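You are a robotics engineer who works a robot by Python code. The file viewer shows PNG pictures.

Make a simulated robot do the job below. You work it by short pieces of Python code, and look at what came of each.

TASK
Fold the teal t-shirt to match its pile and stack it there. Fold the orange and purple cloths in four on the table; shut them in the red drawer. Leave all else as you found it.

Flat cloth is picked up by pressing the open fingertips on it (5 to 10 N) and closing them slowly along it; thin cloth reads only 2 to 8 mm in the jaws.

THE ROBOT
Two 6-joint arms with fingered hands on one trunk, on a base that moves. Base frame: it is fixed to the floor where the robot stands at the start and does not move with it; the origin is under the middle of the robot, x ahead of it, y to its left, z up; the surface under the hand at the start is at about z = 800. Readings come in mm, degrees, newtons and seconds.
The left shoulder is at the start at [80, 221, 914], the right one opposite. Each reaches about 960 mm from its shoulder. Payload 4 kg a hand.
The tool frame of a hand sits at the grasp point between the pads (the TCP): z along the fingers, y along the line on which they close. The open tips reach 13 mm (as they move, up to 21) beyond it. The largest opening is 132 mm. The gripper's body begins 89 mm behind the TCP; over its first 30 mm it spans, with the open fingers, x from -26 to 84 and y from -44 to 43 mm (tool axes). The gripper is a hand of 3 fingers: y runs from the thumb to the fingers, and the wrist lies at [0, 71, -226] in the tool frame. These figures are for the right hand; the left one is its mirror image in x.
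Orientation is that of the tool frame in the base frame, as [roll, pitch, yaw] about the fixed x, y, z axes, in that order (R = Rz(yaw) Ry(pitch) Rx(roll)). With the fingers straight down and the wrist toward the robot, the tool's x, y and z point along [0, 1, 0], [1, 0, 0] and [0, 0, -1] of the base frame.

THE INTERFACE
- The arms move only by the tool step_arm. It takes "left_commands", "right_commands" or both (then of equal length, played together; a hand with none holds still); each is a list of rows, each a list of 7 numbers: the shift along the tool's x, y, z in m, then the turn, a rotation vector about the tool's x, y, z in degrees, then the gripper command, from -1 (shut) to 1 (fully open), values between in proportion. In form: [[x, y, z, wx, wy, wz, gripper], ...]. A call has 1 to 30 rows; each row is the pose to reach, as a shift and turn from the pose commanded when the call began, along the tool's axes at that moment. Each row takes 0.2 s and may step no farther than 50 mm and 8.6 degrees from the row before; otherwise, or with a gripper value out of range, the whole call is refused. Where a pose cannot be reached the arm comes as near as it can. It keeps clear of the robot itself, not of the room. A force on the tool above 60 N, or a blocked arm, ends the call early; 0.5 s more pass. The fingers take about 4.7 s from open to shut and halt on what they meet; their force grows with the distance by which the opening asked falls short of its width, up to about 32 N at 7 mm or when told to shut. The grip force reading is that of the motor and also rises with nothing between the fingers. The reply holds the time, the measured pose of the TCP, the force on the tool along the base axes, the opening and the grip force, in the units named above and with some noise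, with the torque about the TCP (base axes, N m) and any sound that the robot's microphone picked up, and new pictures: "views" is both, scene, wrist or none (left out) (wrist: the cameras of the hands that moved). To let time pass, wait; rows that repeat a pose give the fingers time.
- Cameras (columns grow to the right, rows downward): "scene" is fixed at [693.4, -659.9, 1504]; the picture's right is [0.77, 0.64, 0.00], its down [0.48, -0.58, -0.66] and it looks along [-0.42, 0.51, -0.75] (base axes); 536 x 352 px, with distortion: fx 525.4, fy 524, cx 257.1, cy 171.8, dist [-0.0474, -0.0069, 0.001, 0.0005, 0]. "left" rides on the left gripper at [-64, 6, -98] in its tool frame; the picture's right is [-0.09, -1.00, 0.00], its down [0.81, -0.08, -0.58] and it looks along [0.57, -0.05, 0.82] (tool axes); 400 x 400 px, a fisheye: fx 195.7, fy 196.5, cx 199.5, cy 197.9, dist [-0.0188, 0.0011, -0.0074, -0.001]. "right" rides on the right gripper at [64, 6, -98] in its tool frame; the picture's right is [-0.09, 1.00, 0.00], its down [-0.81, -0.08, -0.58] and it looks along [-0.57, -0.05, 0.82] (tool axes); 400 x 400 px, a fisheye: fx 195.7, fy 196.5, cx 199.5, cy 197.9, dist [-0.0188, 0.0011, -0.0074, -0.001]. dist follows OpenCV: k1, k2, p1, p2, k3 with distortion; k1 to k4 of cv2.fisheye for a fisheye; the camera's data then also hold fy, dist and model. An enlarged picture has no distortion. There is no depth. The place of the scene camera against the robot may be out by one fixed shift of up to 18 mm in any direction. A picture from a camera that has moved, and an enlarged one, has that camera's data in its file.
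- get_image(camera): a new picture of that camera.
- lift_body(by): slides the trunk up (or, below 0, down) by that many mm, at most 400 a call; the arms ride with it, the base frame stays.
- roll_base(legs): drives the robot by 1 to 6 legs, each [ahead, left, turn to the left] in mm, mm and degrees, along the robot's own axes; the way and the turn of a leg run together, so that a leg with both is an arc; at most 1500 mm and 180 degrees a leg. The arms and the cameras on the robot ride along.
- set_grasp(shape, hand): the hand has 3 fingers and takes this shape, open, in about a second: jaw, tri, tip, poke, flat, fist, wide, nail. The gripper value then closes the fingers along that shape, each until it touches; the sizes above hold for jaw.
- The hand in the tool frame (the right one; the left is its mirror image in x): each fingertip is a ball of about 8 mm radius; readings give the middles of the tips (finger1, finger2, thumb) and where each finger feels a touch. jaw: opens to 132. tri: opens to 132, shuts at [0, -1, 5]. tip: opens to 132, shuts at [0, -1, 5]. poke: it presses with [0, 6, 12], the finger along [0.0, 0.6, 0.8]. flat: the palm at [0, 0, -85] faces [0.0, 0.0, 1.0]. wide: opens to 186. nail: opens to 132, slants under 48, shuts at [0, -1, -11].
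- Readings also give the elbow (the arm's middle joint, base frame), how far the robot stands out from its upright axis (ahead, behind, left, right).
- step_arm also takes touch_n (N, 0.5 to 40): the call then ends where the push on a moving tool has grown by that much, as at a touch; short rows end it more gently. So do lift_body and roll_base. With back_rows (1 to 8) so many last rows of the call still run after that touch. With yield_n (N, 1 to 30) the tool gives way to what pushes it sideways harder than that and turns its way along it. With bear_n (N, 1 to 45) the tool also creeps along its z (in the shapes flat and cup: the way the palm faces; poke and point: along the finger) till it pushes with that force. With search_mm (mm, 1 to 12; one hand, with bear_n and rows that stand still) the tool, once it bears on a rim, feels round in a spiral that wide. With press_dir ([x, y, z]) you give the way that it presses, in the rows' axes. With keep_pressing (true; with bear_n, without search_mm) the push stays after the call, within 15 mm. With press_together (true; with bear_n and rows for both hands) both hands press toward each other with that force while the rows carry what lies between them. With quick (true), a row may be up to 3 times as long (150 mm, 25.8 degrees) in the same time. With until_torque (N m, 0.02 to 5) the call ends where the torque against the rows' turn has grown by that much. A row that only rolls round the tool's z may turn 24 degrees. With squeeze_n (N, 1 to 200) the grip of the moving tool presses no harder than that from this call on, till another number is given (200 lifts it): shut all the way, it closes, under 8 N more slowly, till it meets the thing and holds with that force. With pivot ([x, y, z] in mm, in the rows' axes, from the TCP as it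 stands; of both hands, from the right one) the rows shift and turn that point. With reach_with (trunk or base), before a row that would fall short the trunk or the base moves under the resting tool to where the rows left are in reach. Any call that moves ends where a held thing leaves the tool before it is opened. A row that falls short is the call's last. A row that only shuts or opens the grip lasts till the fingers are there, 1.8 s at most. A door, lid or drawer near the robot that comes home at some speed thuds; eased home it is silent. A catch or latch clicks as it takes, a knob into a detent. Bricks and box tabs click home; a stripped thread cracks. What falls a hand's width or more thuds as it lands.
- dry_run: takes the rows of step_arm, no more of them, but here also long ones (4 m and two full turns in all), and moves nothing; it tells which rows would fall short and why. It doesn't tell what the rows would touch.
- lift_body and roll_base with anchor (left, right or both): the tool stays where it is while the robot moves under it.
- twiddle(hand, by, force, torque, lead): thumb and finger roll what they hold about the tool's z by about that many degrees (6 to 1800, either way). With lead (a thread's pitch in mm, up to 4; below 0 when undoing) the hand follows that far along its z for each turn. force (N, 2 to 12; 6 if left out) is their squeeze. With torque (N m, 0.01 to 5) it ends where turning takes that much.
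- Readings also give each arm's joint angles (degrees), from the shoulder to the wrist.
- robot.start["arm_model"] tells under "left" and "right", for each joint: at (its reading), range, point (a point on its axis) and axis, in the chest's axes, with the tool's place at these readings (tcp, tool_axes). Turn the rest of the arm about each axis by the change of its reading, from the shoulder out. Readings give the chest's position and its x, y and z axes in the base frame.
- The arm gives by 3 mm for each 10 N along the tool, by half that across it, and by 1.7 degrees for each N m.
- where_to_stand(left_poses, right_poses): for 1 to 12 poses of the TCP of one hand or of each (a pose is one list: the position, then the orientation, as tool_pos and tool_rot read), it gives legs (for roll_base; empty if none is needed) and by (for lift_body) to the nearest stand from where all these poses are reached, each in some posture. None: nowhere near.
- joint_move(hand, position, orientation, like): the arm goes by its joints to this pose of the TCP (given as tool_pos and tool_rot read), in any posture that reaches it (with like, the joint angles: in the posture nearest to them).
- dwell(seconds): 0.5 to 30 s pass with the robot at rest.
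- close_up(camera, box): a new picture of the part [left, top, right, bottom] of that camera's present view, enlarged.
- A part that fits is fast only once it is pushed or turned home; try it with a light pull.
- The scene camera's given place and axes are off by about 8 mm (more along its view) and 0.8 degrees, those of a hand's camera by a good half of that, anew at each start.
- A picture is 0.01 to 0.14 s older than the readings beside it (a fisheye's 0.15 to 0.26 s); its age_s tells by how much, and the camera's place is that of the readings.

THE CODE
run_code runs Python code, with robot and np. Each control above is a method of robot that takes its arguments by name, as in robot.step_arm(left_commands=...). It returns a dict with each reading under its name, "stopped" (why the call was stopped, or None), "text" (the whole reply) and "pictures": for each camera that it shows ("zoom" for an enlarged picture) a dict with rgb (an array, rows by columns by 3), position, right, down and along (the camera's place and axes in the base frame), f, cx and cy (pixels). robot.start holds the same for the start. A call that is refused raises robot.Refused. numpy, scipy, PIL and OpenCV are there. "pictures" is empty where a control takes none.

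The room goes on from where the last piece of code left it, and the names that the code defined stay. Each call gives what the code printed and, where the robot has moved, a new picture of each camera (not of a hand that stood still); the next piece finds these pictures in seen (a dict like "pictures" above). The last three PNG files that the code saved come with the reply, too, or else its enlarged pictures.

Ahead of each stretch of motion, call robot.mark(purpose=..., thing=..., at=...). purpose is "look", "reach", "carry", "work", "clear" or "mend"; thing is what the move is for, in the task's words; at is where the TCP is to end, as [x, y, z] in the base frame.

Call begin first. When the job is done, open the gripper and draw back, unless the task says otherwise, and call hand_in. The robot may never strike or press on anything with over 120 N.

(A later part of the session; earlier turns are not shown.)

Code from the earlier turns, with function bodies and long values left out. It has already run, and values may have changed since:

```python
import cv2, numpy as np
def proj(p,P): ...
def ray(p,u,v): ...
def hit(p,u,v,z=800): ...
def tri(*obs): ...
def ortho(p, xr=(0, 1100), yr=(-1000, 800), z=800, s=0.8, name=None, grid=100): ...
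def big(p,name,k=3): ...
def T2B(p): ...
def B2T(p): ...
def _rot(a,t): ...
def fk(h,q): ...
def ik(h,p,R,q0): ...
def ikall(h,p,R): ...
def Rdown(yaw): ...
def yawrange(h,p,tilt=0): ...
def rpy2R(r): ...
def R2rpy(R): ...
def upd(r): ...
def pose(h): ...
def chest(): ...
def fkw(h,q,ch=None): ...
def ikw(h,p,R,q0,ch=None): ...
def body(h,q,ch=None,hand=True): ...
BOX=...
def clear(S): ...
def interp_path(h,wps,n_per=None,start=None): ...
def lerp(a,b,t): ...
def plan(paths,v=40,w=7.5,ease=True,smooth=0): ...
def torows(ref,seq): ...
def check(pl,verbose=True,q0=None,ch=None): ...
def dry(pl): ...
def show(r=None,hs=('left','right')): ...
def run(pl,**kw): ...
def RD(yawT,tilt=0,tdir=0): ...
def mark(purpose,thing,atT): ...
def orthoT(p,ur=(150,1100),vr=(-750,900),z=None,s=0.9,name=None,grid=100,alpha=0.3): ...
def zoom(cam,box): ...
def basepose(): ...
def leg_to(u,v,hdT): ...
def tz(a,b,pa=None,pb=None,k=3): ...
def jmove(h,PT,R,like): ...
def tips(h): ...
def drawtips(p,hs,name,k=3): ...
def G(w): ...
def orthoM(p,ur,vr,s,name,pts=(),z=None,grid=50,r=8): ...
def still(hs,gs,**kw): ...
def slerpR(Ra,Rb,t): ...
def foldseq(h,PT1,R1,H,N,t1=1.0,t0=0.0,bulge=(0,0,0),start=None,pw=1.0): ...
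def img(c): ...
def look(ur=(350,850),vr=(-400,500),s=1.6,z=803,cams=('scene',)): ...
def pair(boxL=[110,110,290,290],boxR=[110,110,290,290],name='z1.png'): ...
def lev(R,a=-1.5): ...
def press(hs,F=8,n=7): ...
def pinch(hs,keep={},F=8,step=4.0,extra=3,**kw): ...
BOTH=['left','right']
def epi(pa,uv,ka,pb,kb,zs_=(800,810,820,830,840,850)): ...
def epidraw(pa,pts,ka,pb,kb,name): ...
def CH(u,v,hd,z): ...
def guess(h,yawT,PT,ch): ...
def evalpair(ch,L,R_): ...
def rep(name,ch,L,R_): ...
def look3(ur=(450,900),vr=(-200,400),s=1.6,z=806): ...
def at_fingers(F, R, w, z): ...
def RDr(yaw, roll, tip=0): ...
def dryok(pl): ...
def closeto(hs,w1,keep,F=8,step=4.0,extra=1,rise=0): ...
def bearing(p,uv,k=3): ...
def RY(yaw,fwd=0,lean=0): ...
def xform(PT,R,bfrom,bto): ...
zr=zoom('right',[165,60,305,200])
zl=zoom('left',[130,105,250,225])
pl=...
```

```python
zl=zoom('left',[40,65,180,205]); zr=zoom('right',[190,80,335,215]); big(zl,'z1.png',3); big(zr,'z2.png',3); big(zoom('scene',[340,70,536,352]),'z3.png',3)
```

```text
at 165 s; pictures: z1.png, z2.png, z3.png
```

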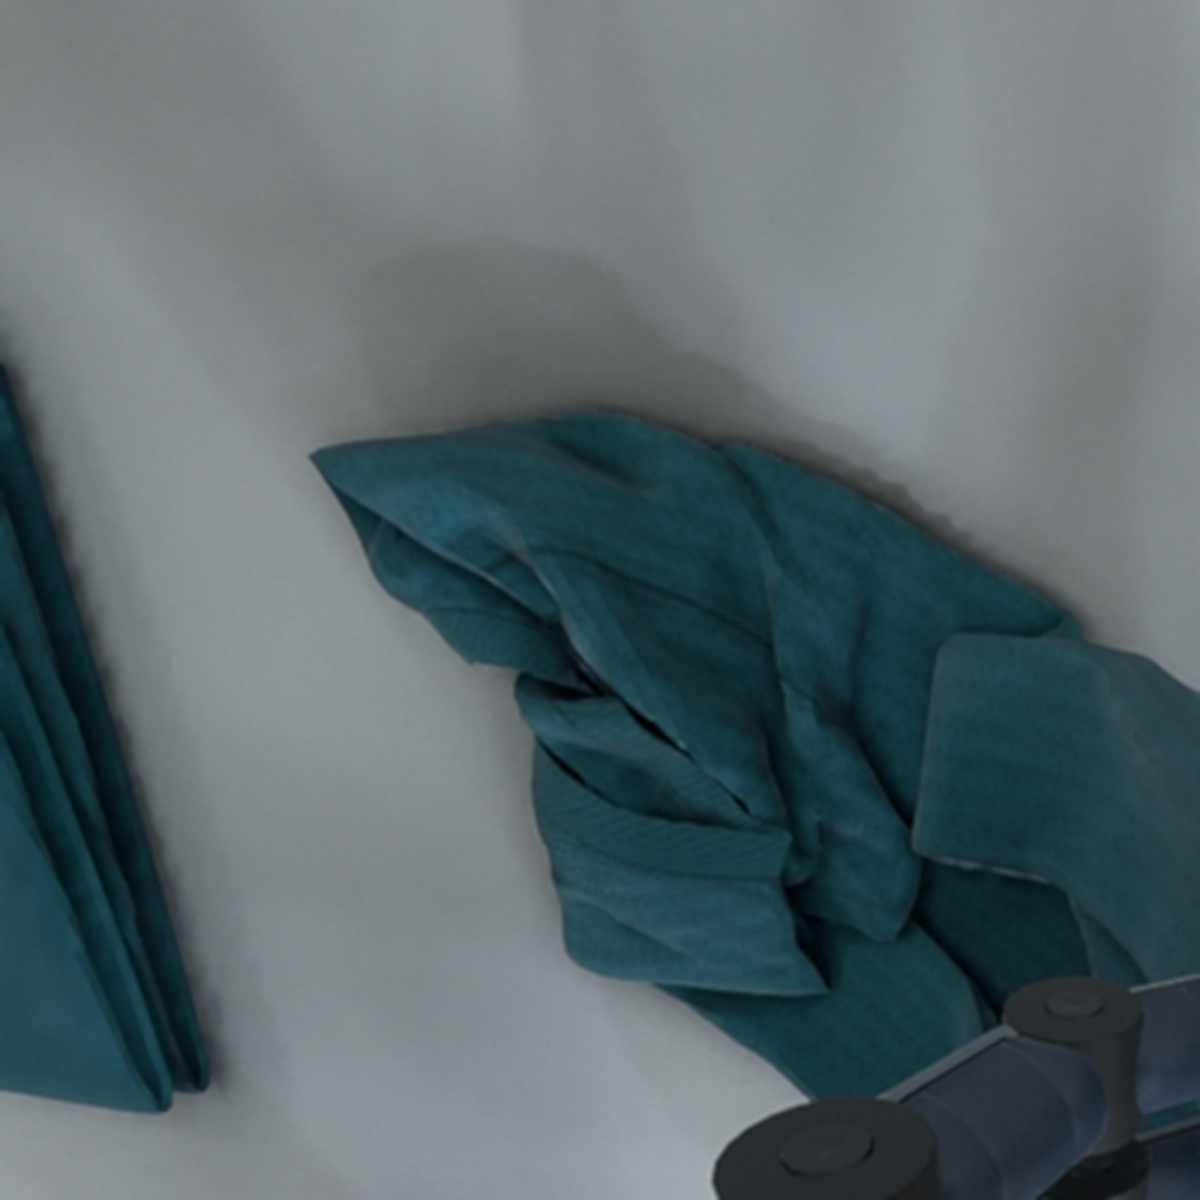

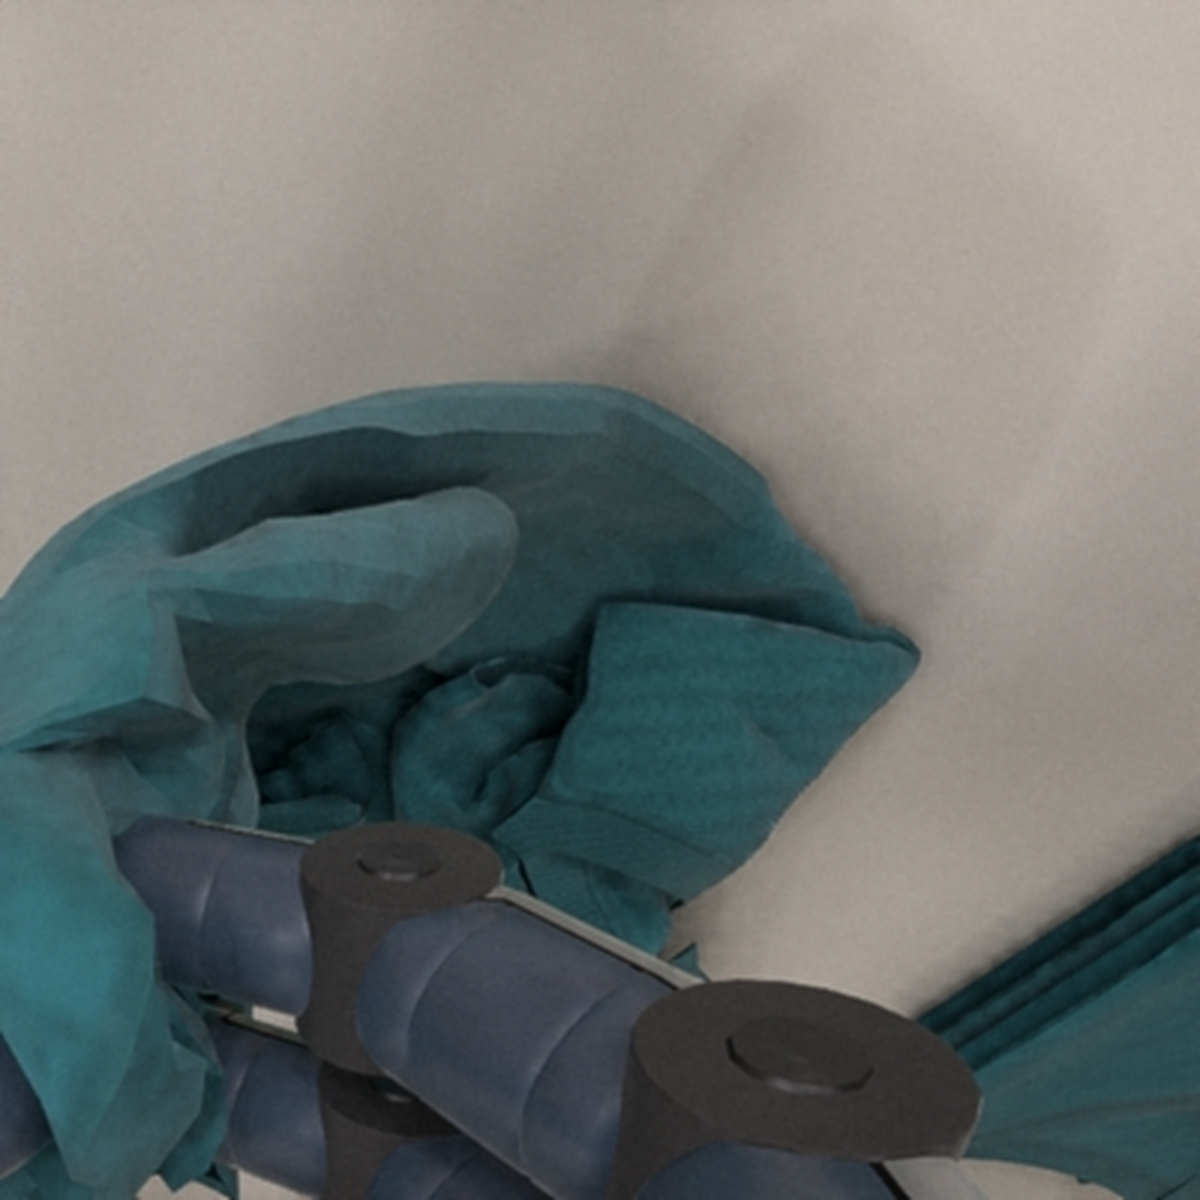

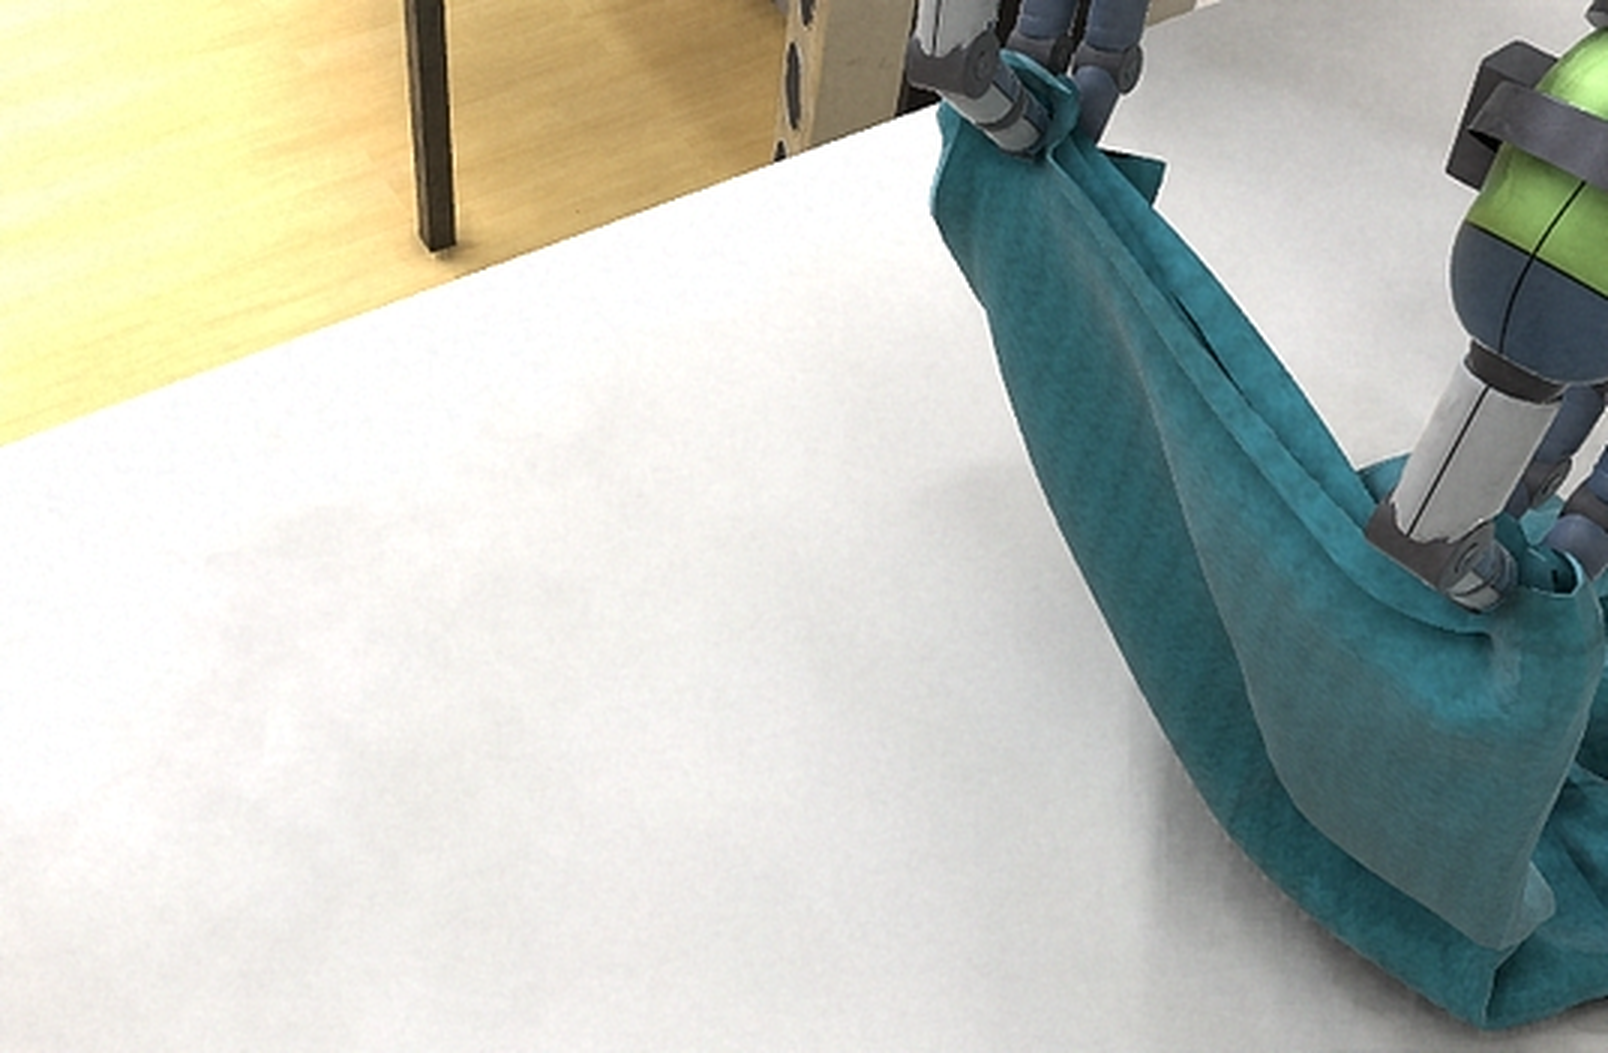

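```python
mark('mend','teal t-shirt',[560,-250,1100])
r=upd(robot.roll_base(legs=[leg_to(200,110,-25.2)])); show(r); print(basepose())
look3(ur=(450,900),vr=(-300,450),s=1.4)
```

```text
left T [ 752.5 -245.4 1099.7] yaw 98 z [ 11.   0. -99.] F [-2.3  2.3 -0.2] w 12.3 gf 32.4 q [-27.  41.  87.  14. -89. 153.]
right T [ 559.5 -246.6 1101.1] yaw 111 z [ 27.   2. -96.] F [ 1.7 -0.1  0.8] w 11.9 gf 32.1 q [ -14.    8.  142.  -31. -108. -139.]
t 167.9 chestT [ 204.8  107.7 1400.1] base [229.9, 21.2, -48.3]
(array([203.3, 109.3]), -25.299999999999997)
at 168 s; pictures: scene, right, left, o1.png, o2.png, o3.png
```

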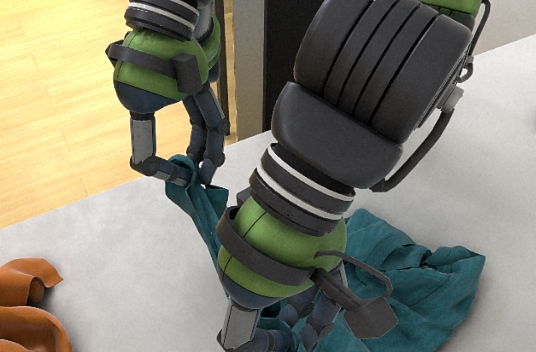

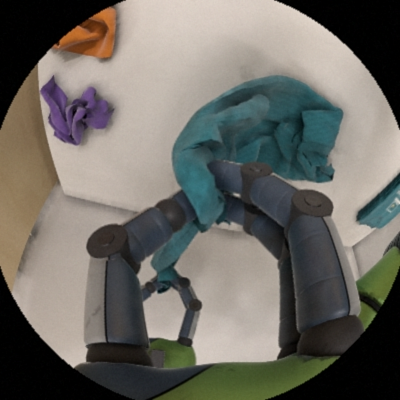

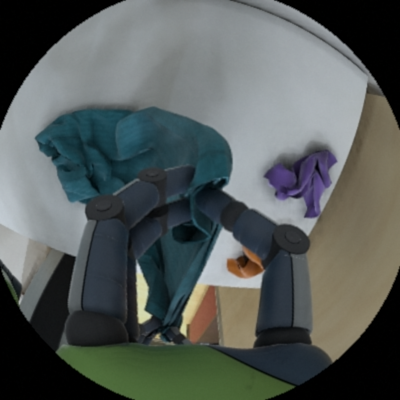

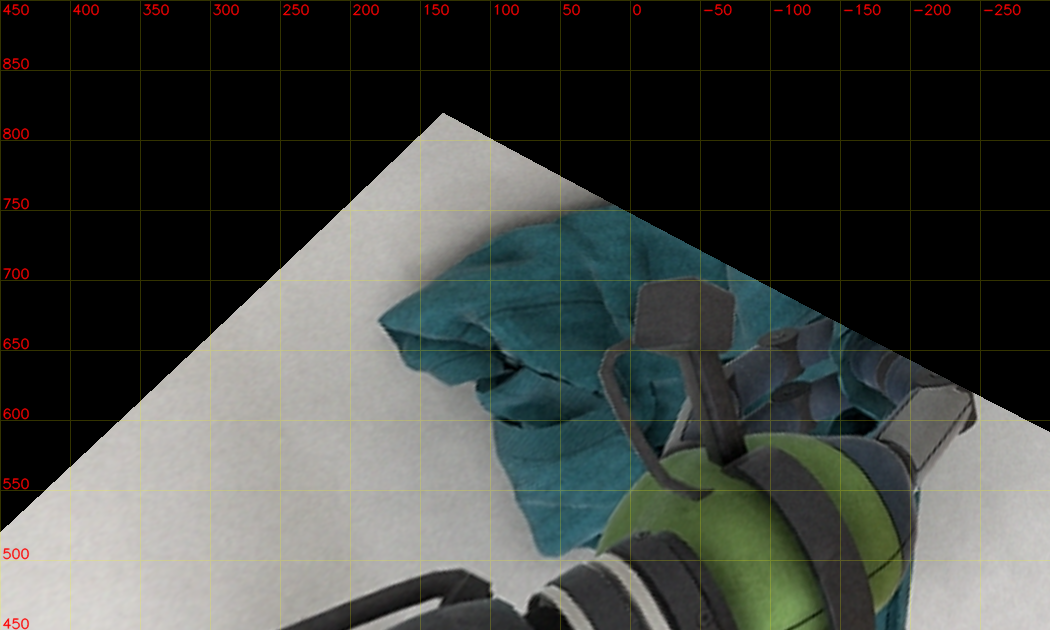

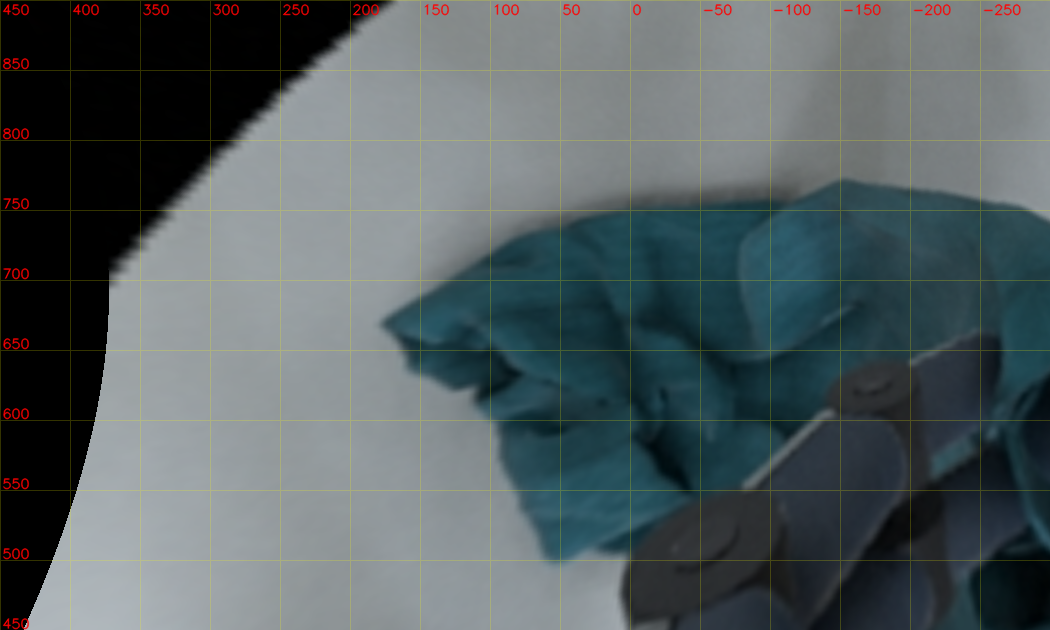

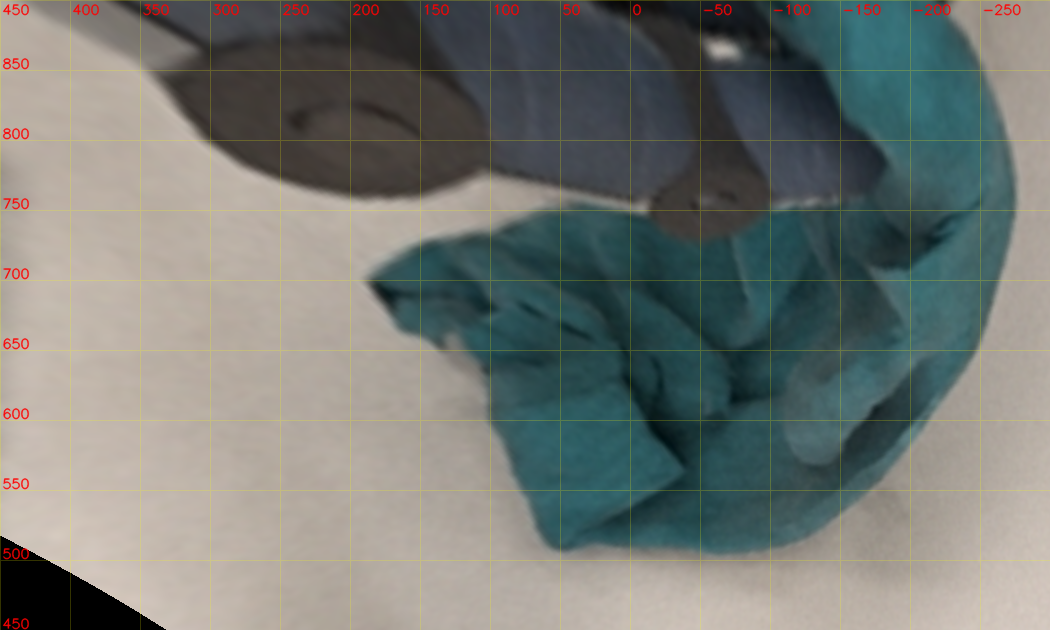

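```python
pl=plan({'left':[(T2B([725,-310,960]),RY(96,6,-14),None),(T2B([705,-345,835]),RY(94,4,-22),None)],
         'right':[(T2B([533,-315,960]),RY(104,8,0),None),(T2B([514,-350,830]),RY(98,3,0),None)]},v=24,smooth=2)
check(pl)
if dryok(pl):
    mark('mend','teal t-shirt',[514,-350,830])
    r=run(pl); show(r)
    look3(ur=(400,850),vr=(-450,300),s=1.4)
```

```text
left rows 14 ikerr 0.0 jump 6 clear {'table': 100, 'wallL': 533, 'wallR': 316, 'wallB': 231} 
   qmin [-31.  30.  49.  15. -86. 118.] qmax [-27.  40.  85.  51. -33. 153.] end [-31.  33.  49.  51. -33. 118.]
right rows 14 ikerr 0.0 jump 3 clear {'table': 103, 'wallL': 880, 'wallR': 264, 'wallB': 486} 
   qmin [ -12.   -5.  107.  -32. -106. -138.] qmax [   1.    7.  140.  -29.  -76. -123.] end [   1.   -5.  107.  -32.  -76. -123.]
   arm-arm 84
left T [ 705.2 -346.3  835. ] yaw 93 z [  7. -37. -92.] F [-2.5  4.1 -0.4] w 12.3 gf 32.2 q [-31.  32.  50.  50. -33. 118.]
right T [ 514.6 -350.3  829.8] yaw 98 z [   6.    1. -100.] F [ 0.7 -0.1  0.8] w 11.7 gf 31.7 q [   1.   -5.  107.  -32.  -76. -123.]
t 171.4 chestT [ 204.5  106.7 1400.1] base [230.0, 21.3, -48.3]
at 172 s; pictures: scene, right, left, o1.png, o2.png, o3.png
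```

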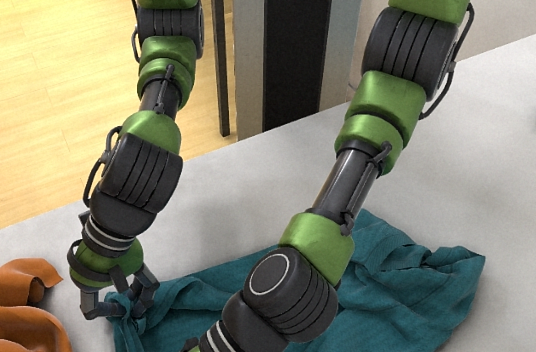

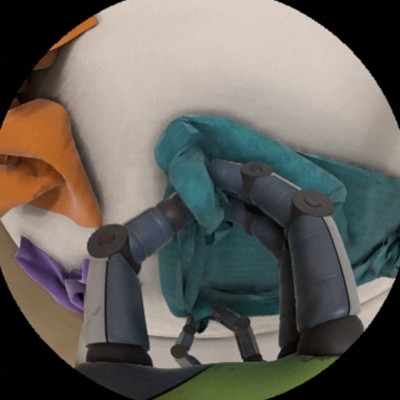

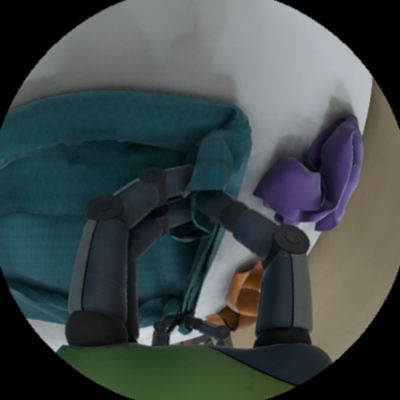

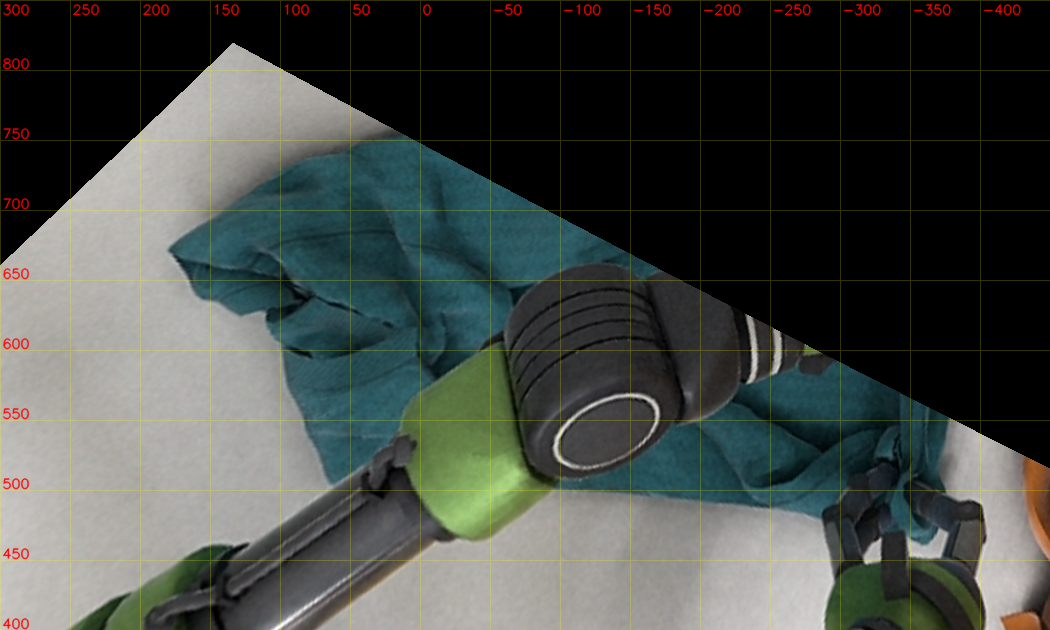

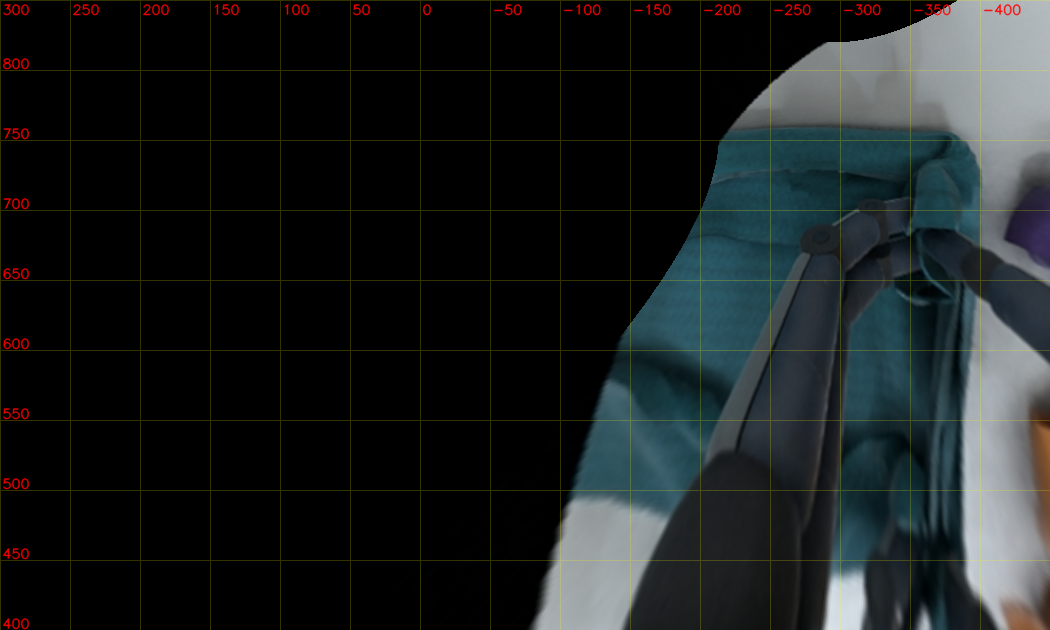

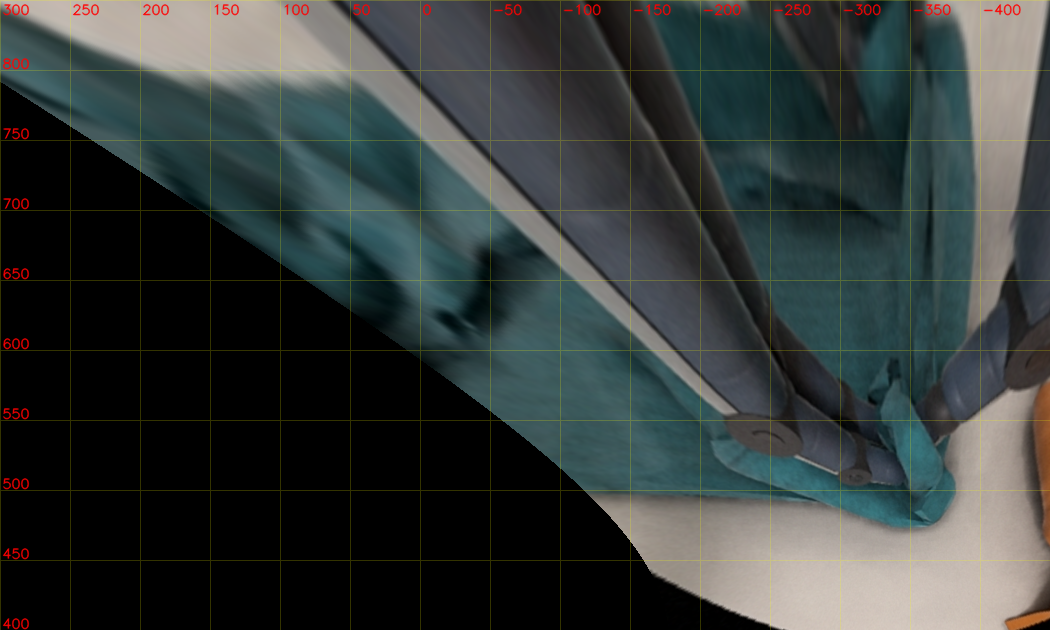

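```python
s=img('scene'); big(s,'s.png',2)
```

```text
at 172 s; pictures: s.png
```

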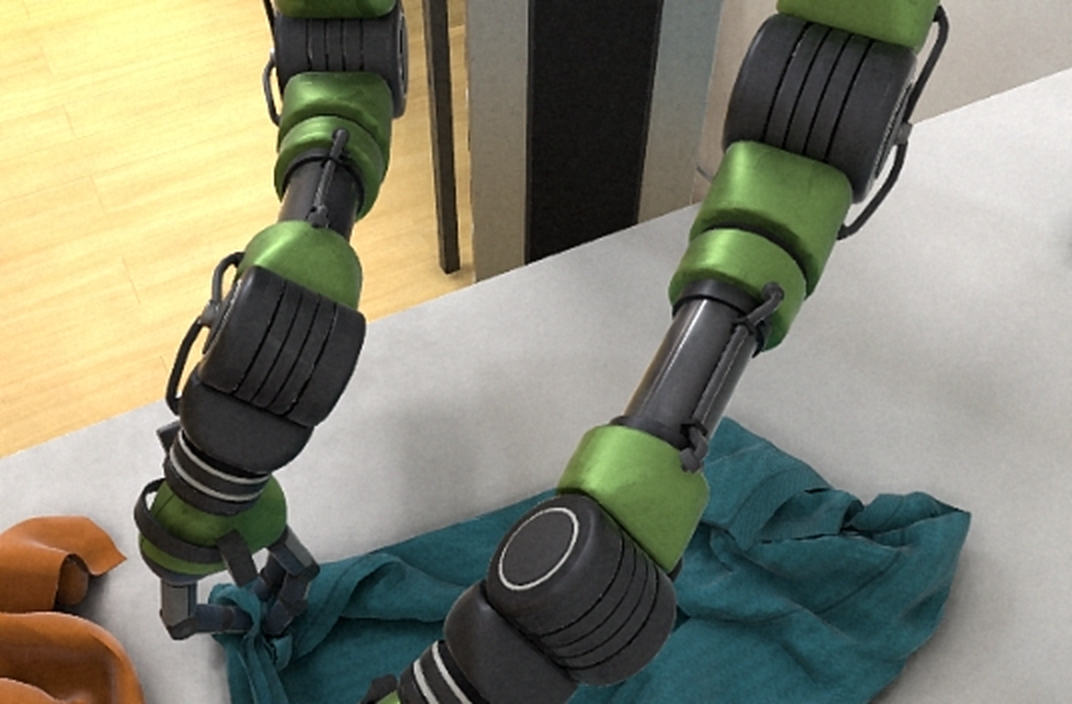

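```python
print(BOX); show()
a=img('left'); b=img('right')
from PIL import Image
Image.fromarray(np.hstack([a['rgb'],b['rgb']])).resize((1600,800),Image.LANCZOS).save('lr.png')
```

```text
{'table': ([263, -665, 750], [1060, 830, 800]), 'wallL': ([-900, 822, 0], [1100, 1000, 2500]), 'wallR': ([-560, -800, 0], [1100, -665, 2500]), 'wallB': ([1060, -800, 0], [1200, 1000, 2500])}
left T [ 705.2 -346.3  835. ] yaw 93 z [  7. -37. -92.] F [-2.5  4.1 -0.4] w 12.3 gf 32.2 q [-31.  32.  50.  50. -33. 118.]
right T [ 514.6 -350.3  829.8] yaw 98 z [   6.    1. -100.] F [ 0.7 -0.1  0.8] w 11.7 gf 31.7 q [   1.   -5.  107.  -32.  -76. -123.]
t 171.4 chestT [ 204.5  106.7 1400.1] base [230.0, 21.3, -48.3]
at 172 s; pictures: lr.png
```

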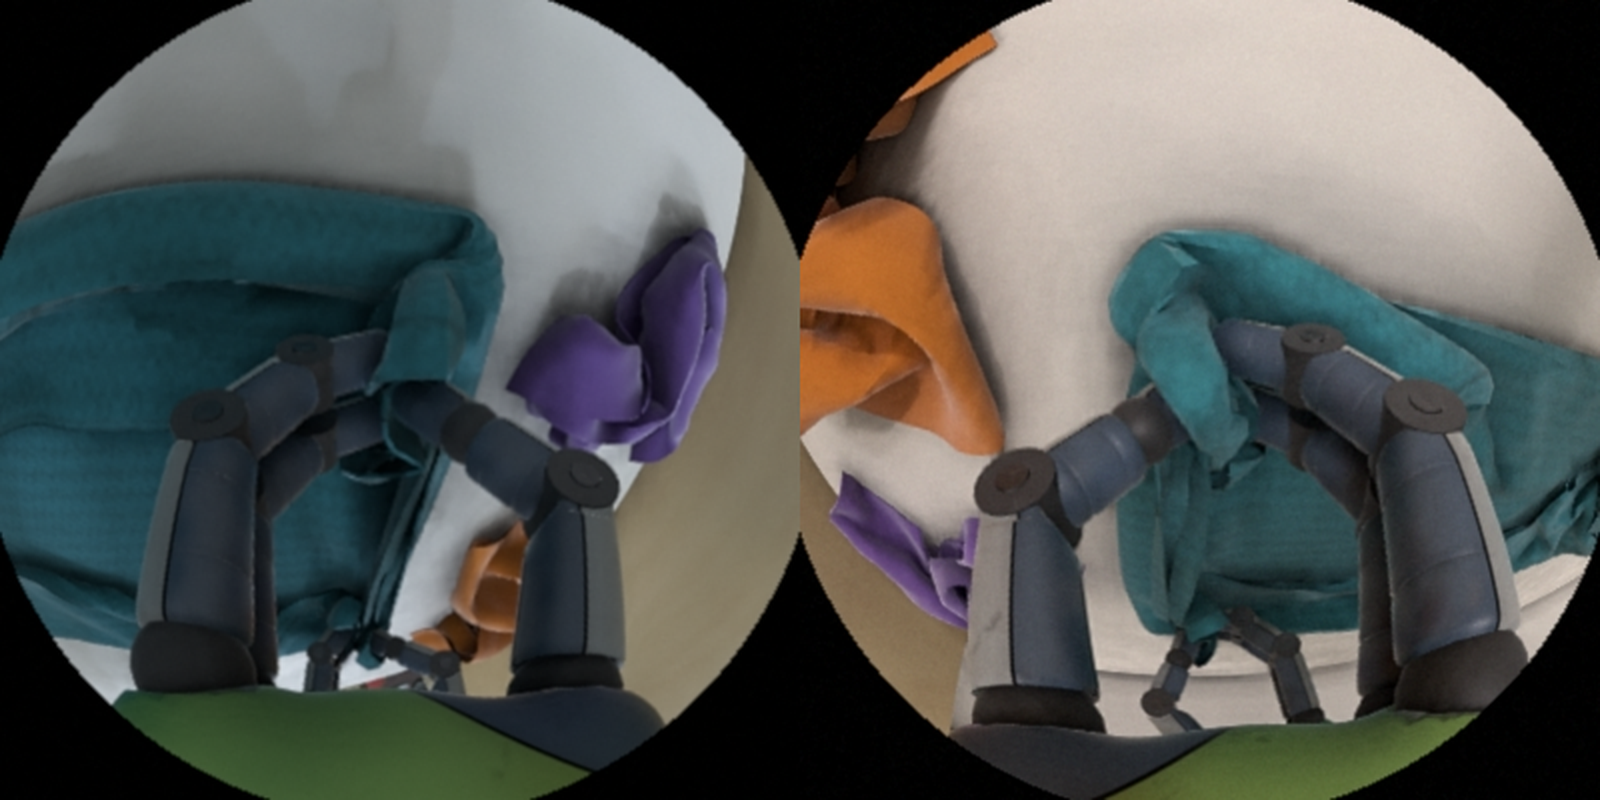

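```python
pL,RL=pose('left'); pR,RR=pose('right')
L0=B2T(pL); R0=B2T(pR)
mark('clear','teal t-shirt',[700,-200,960])
# open while drawing slightly toward -v so the lips unroll outward, then lift
pl=plan({'left':[(T2B(L0+[0,-2,-2]),None,G(34))],'right':[(T2B(R0+[0,-2,0]),None,G(34))]})
r=run(pl); r=still(BOTH,[G(40)]*2)
pl=plan({'left':[(T2B(L0+[0,0,45]),None,G(44)),(T2B([700,-200,960]),RD(97,8,-90),G(44))],
         'right':[(T2B(R0+[0,0,45]),None,G(44)),(T2B([500,-230,960]),RDr(100,6),G(44))]},smooth=1)
check(pl); 
if dryok(pl): r=run(pl); show(r)
```

```text
left rows 7 ikerr 0.0 jump 9 clear {'table': 119, 'wallL': 523, 'wallR': 315, 'wallB': 269} 
   qmin [-31.  21.  53.  26. -74. 123.] qmax [-24.  32.  94.  46. -35. 149.] end [-24.  21.  94.  26. -74. 149.]
right rows 7 ikerr 0.0 jump 5 clear {'table': 123, 'wallL': 875, 'wallR': 264, 'wallB': 502} 
   qmin [ -17.   -8.  109.  -37. -102. -126.] qmax [   1.   -5.  133.  -31.  -79. -121.] end [ -17.   -8.  133.  -37. -102. -121.]
   arm-arm 84
left T [ 699.7 -199.9  960.2] yaw 97 z [ -0. -14. -99.] F [-2.1  2.8 -0.7] w 43.3 gf 0.0 q [-24.  20.  95.  26. -75. 149.]
right T [ 500.2 -229.5  959.2] yaw 100 z [ 10.   2. -99.] F [ 0.1 -0.5  0.4] w 43.6 gf 0.0 q [ -18.   -9.  133.  -37. -102. -120.]
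t 175.6 chestT [ 204.3  107.4 1400.1] base [230.0, 21.3, -48.3]
at 176 s; pictures: scene, right, left
```

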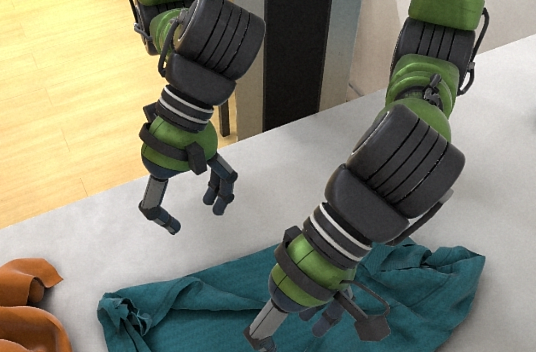

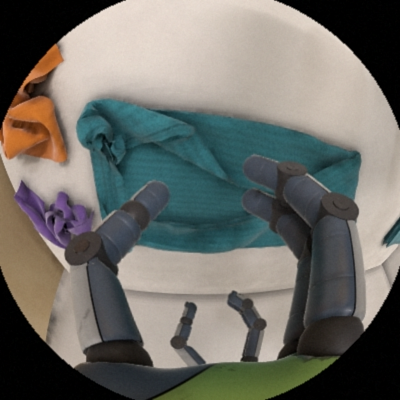

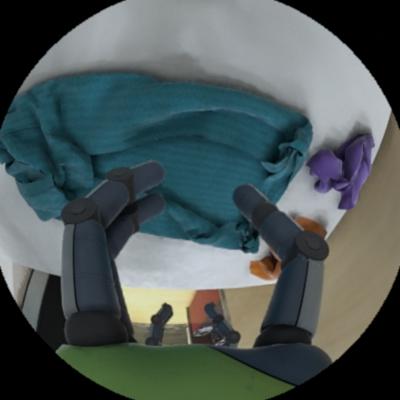

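```python
A_l=img('left'); A_r=img('right'); A_s=img('scene')
for i,p in enumerate([A_s,A_l,A_r]): orthoT(p,ur=(350,880),vr=(-660,300),s=1.5,name=f'o{i+1}.png',grid=50,z=808,alpha=0.2)
```

```text
at 176 s; pictures: o1.png, o2.png, o3.png
```

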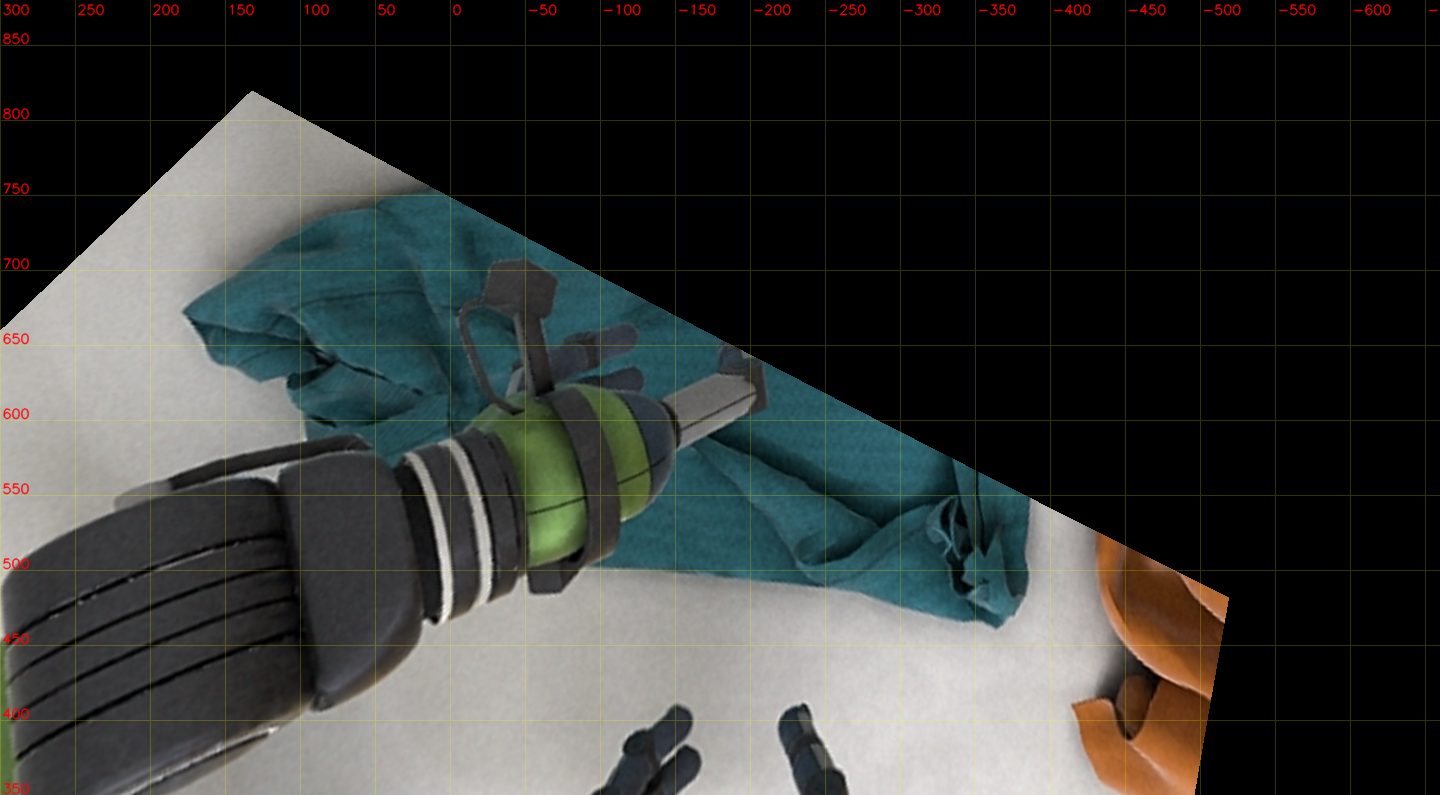

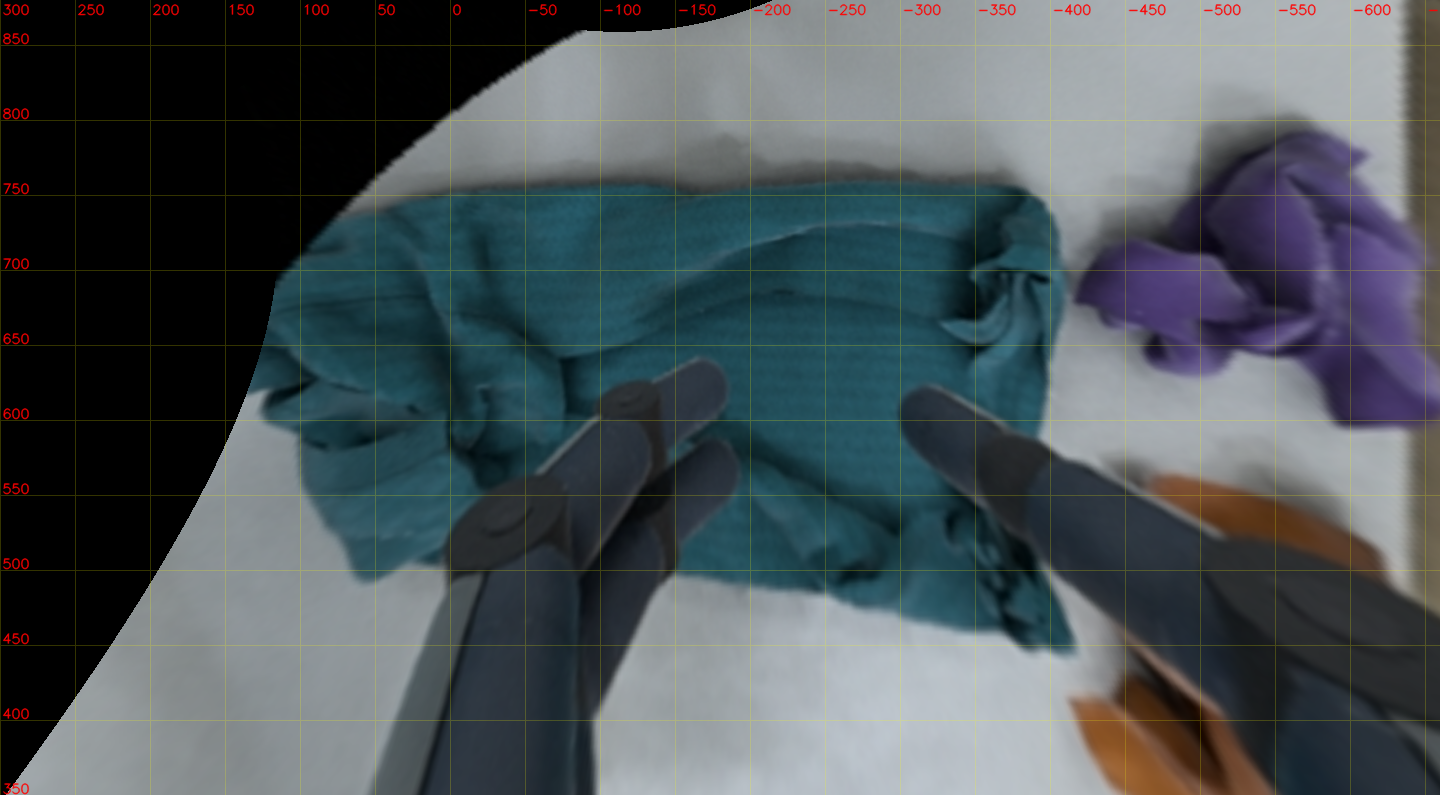

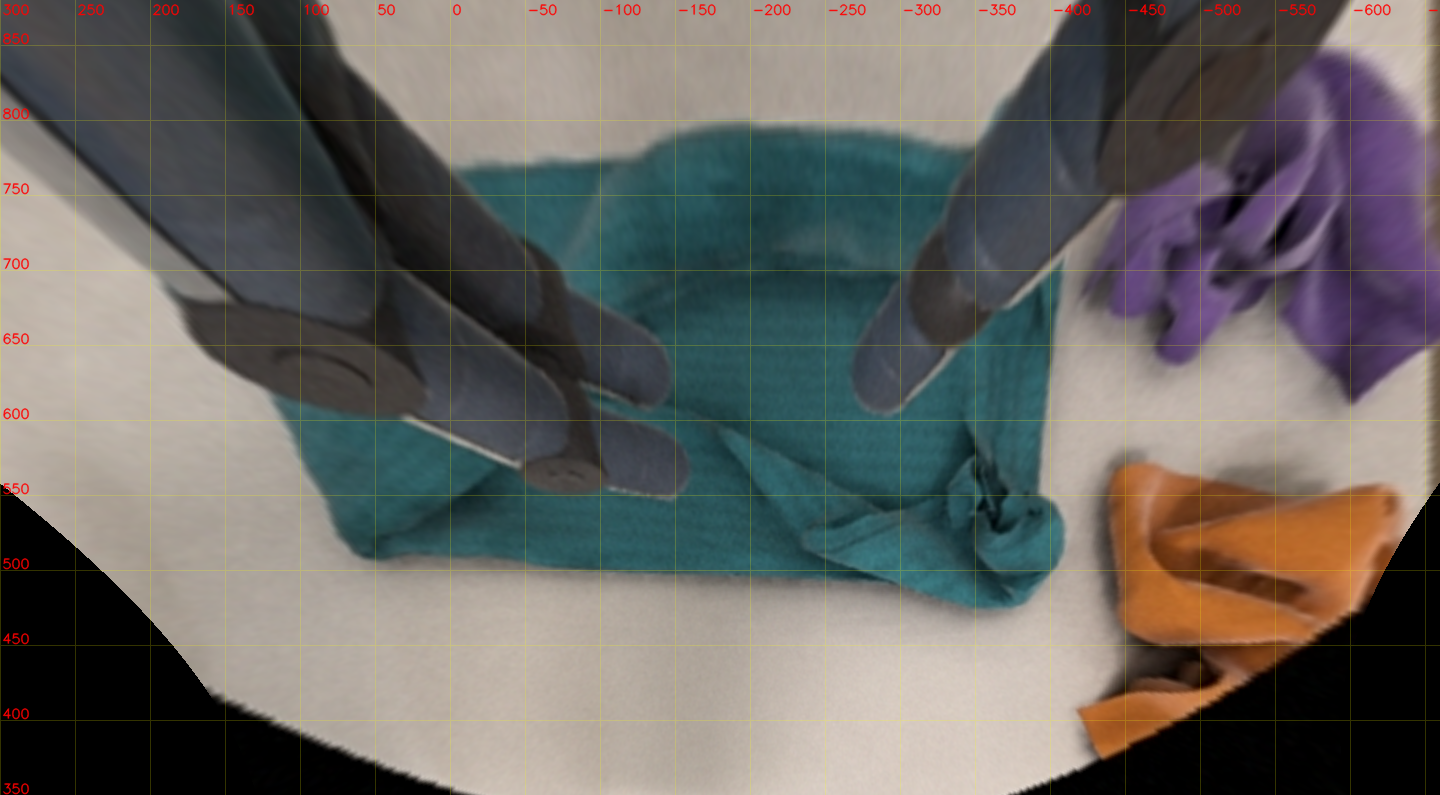

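```python
mark('reach','teal t-shirt',[700,40,960])
r=upd(robot.roll_base(legs=[leg_to(203,350,-25)])); show(r)
B_l=img('left'); B_r=img('right'); B_s=img('scene')
for i,p in enumerate([B_s,B_l,B_r]): orthoT(p,ur=(420,850),vr=(-400,300),s=2,name=f'o{i+1}.png',grid=50,z=815,alpha=0.2)
```

```text
left T [698.9  44.4 960.8] yaw 98 z [ -0. -14. -99.] F [-1.8  2.6 -0.8] w 43.3 gf 0.1 q [-24.  20.  95.  26. -75. 149.]
right T [499.3  13.1 959.7] yaw 100 z [ 10.   2. -99.] F [ 0.2 -0.1  0.8] w 43.6 gf 0.1 q [ -18.   -9.  133.  -37. -102. -120.]
t 177.9 chestT [ 201.2  348.6 1400.1] base [318.4, 241.6, -47.5]
at 178 s; pictures: scene, right, left, o1.png, o2.png, o3.png
```

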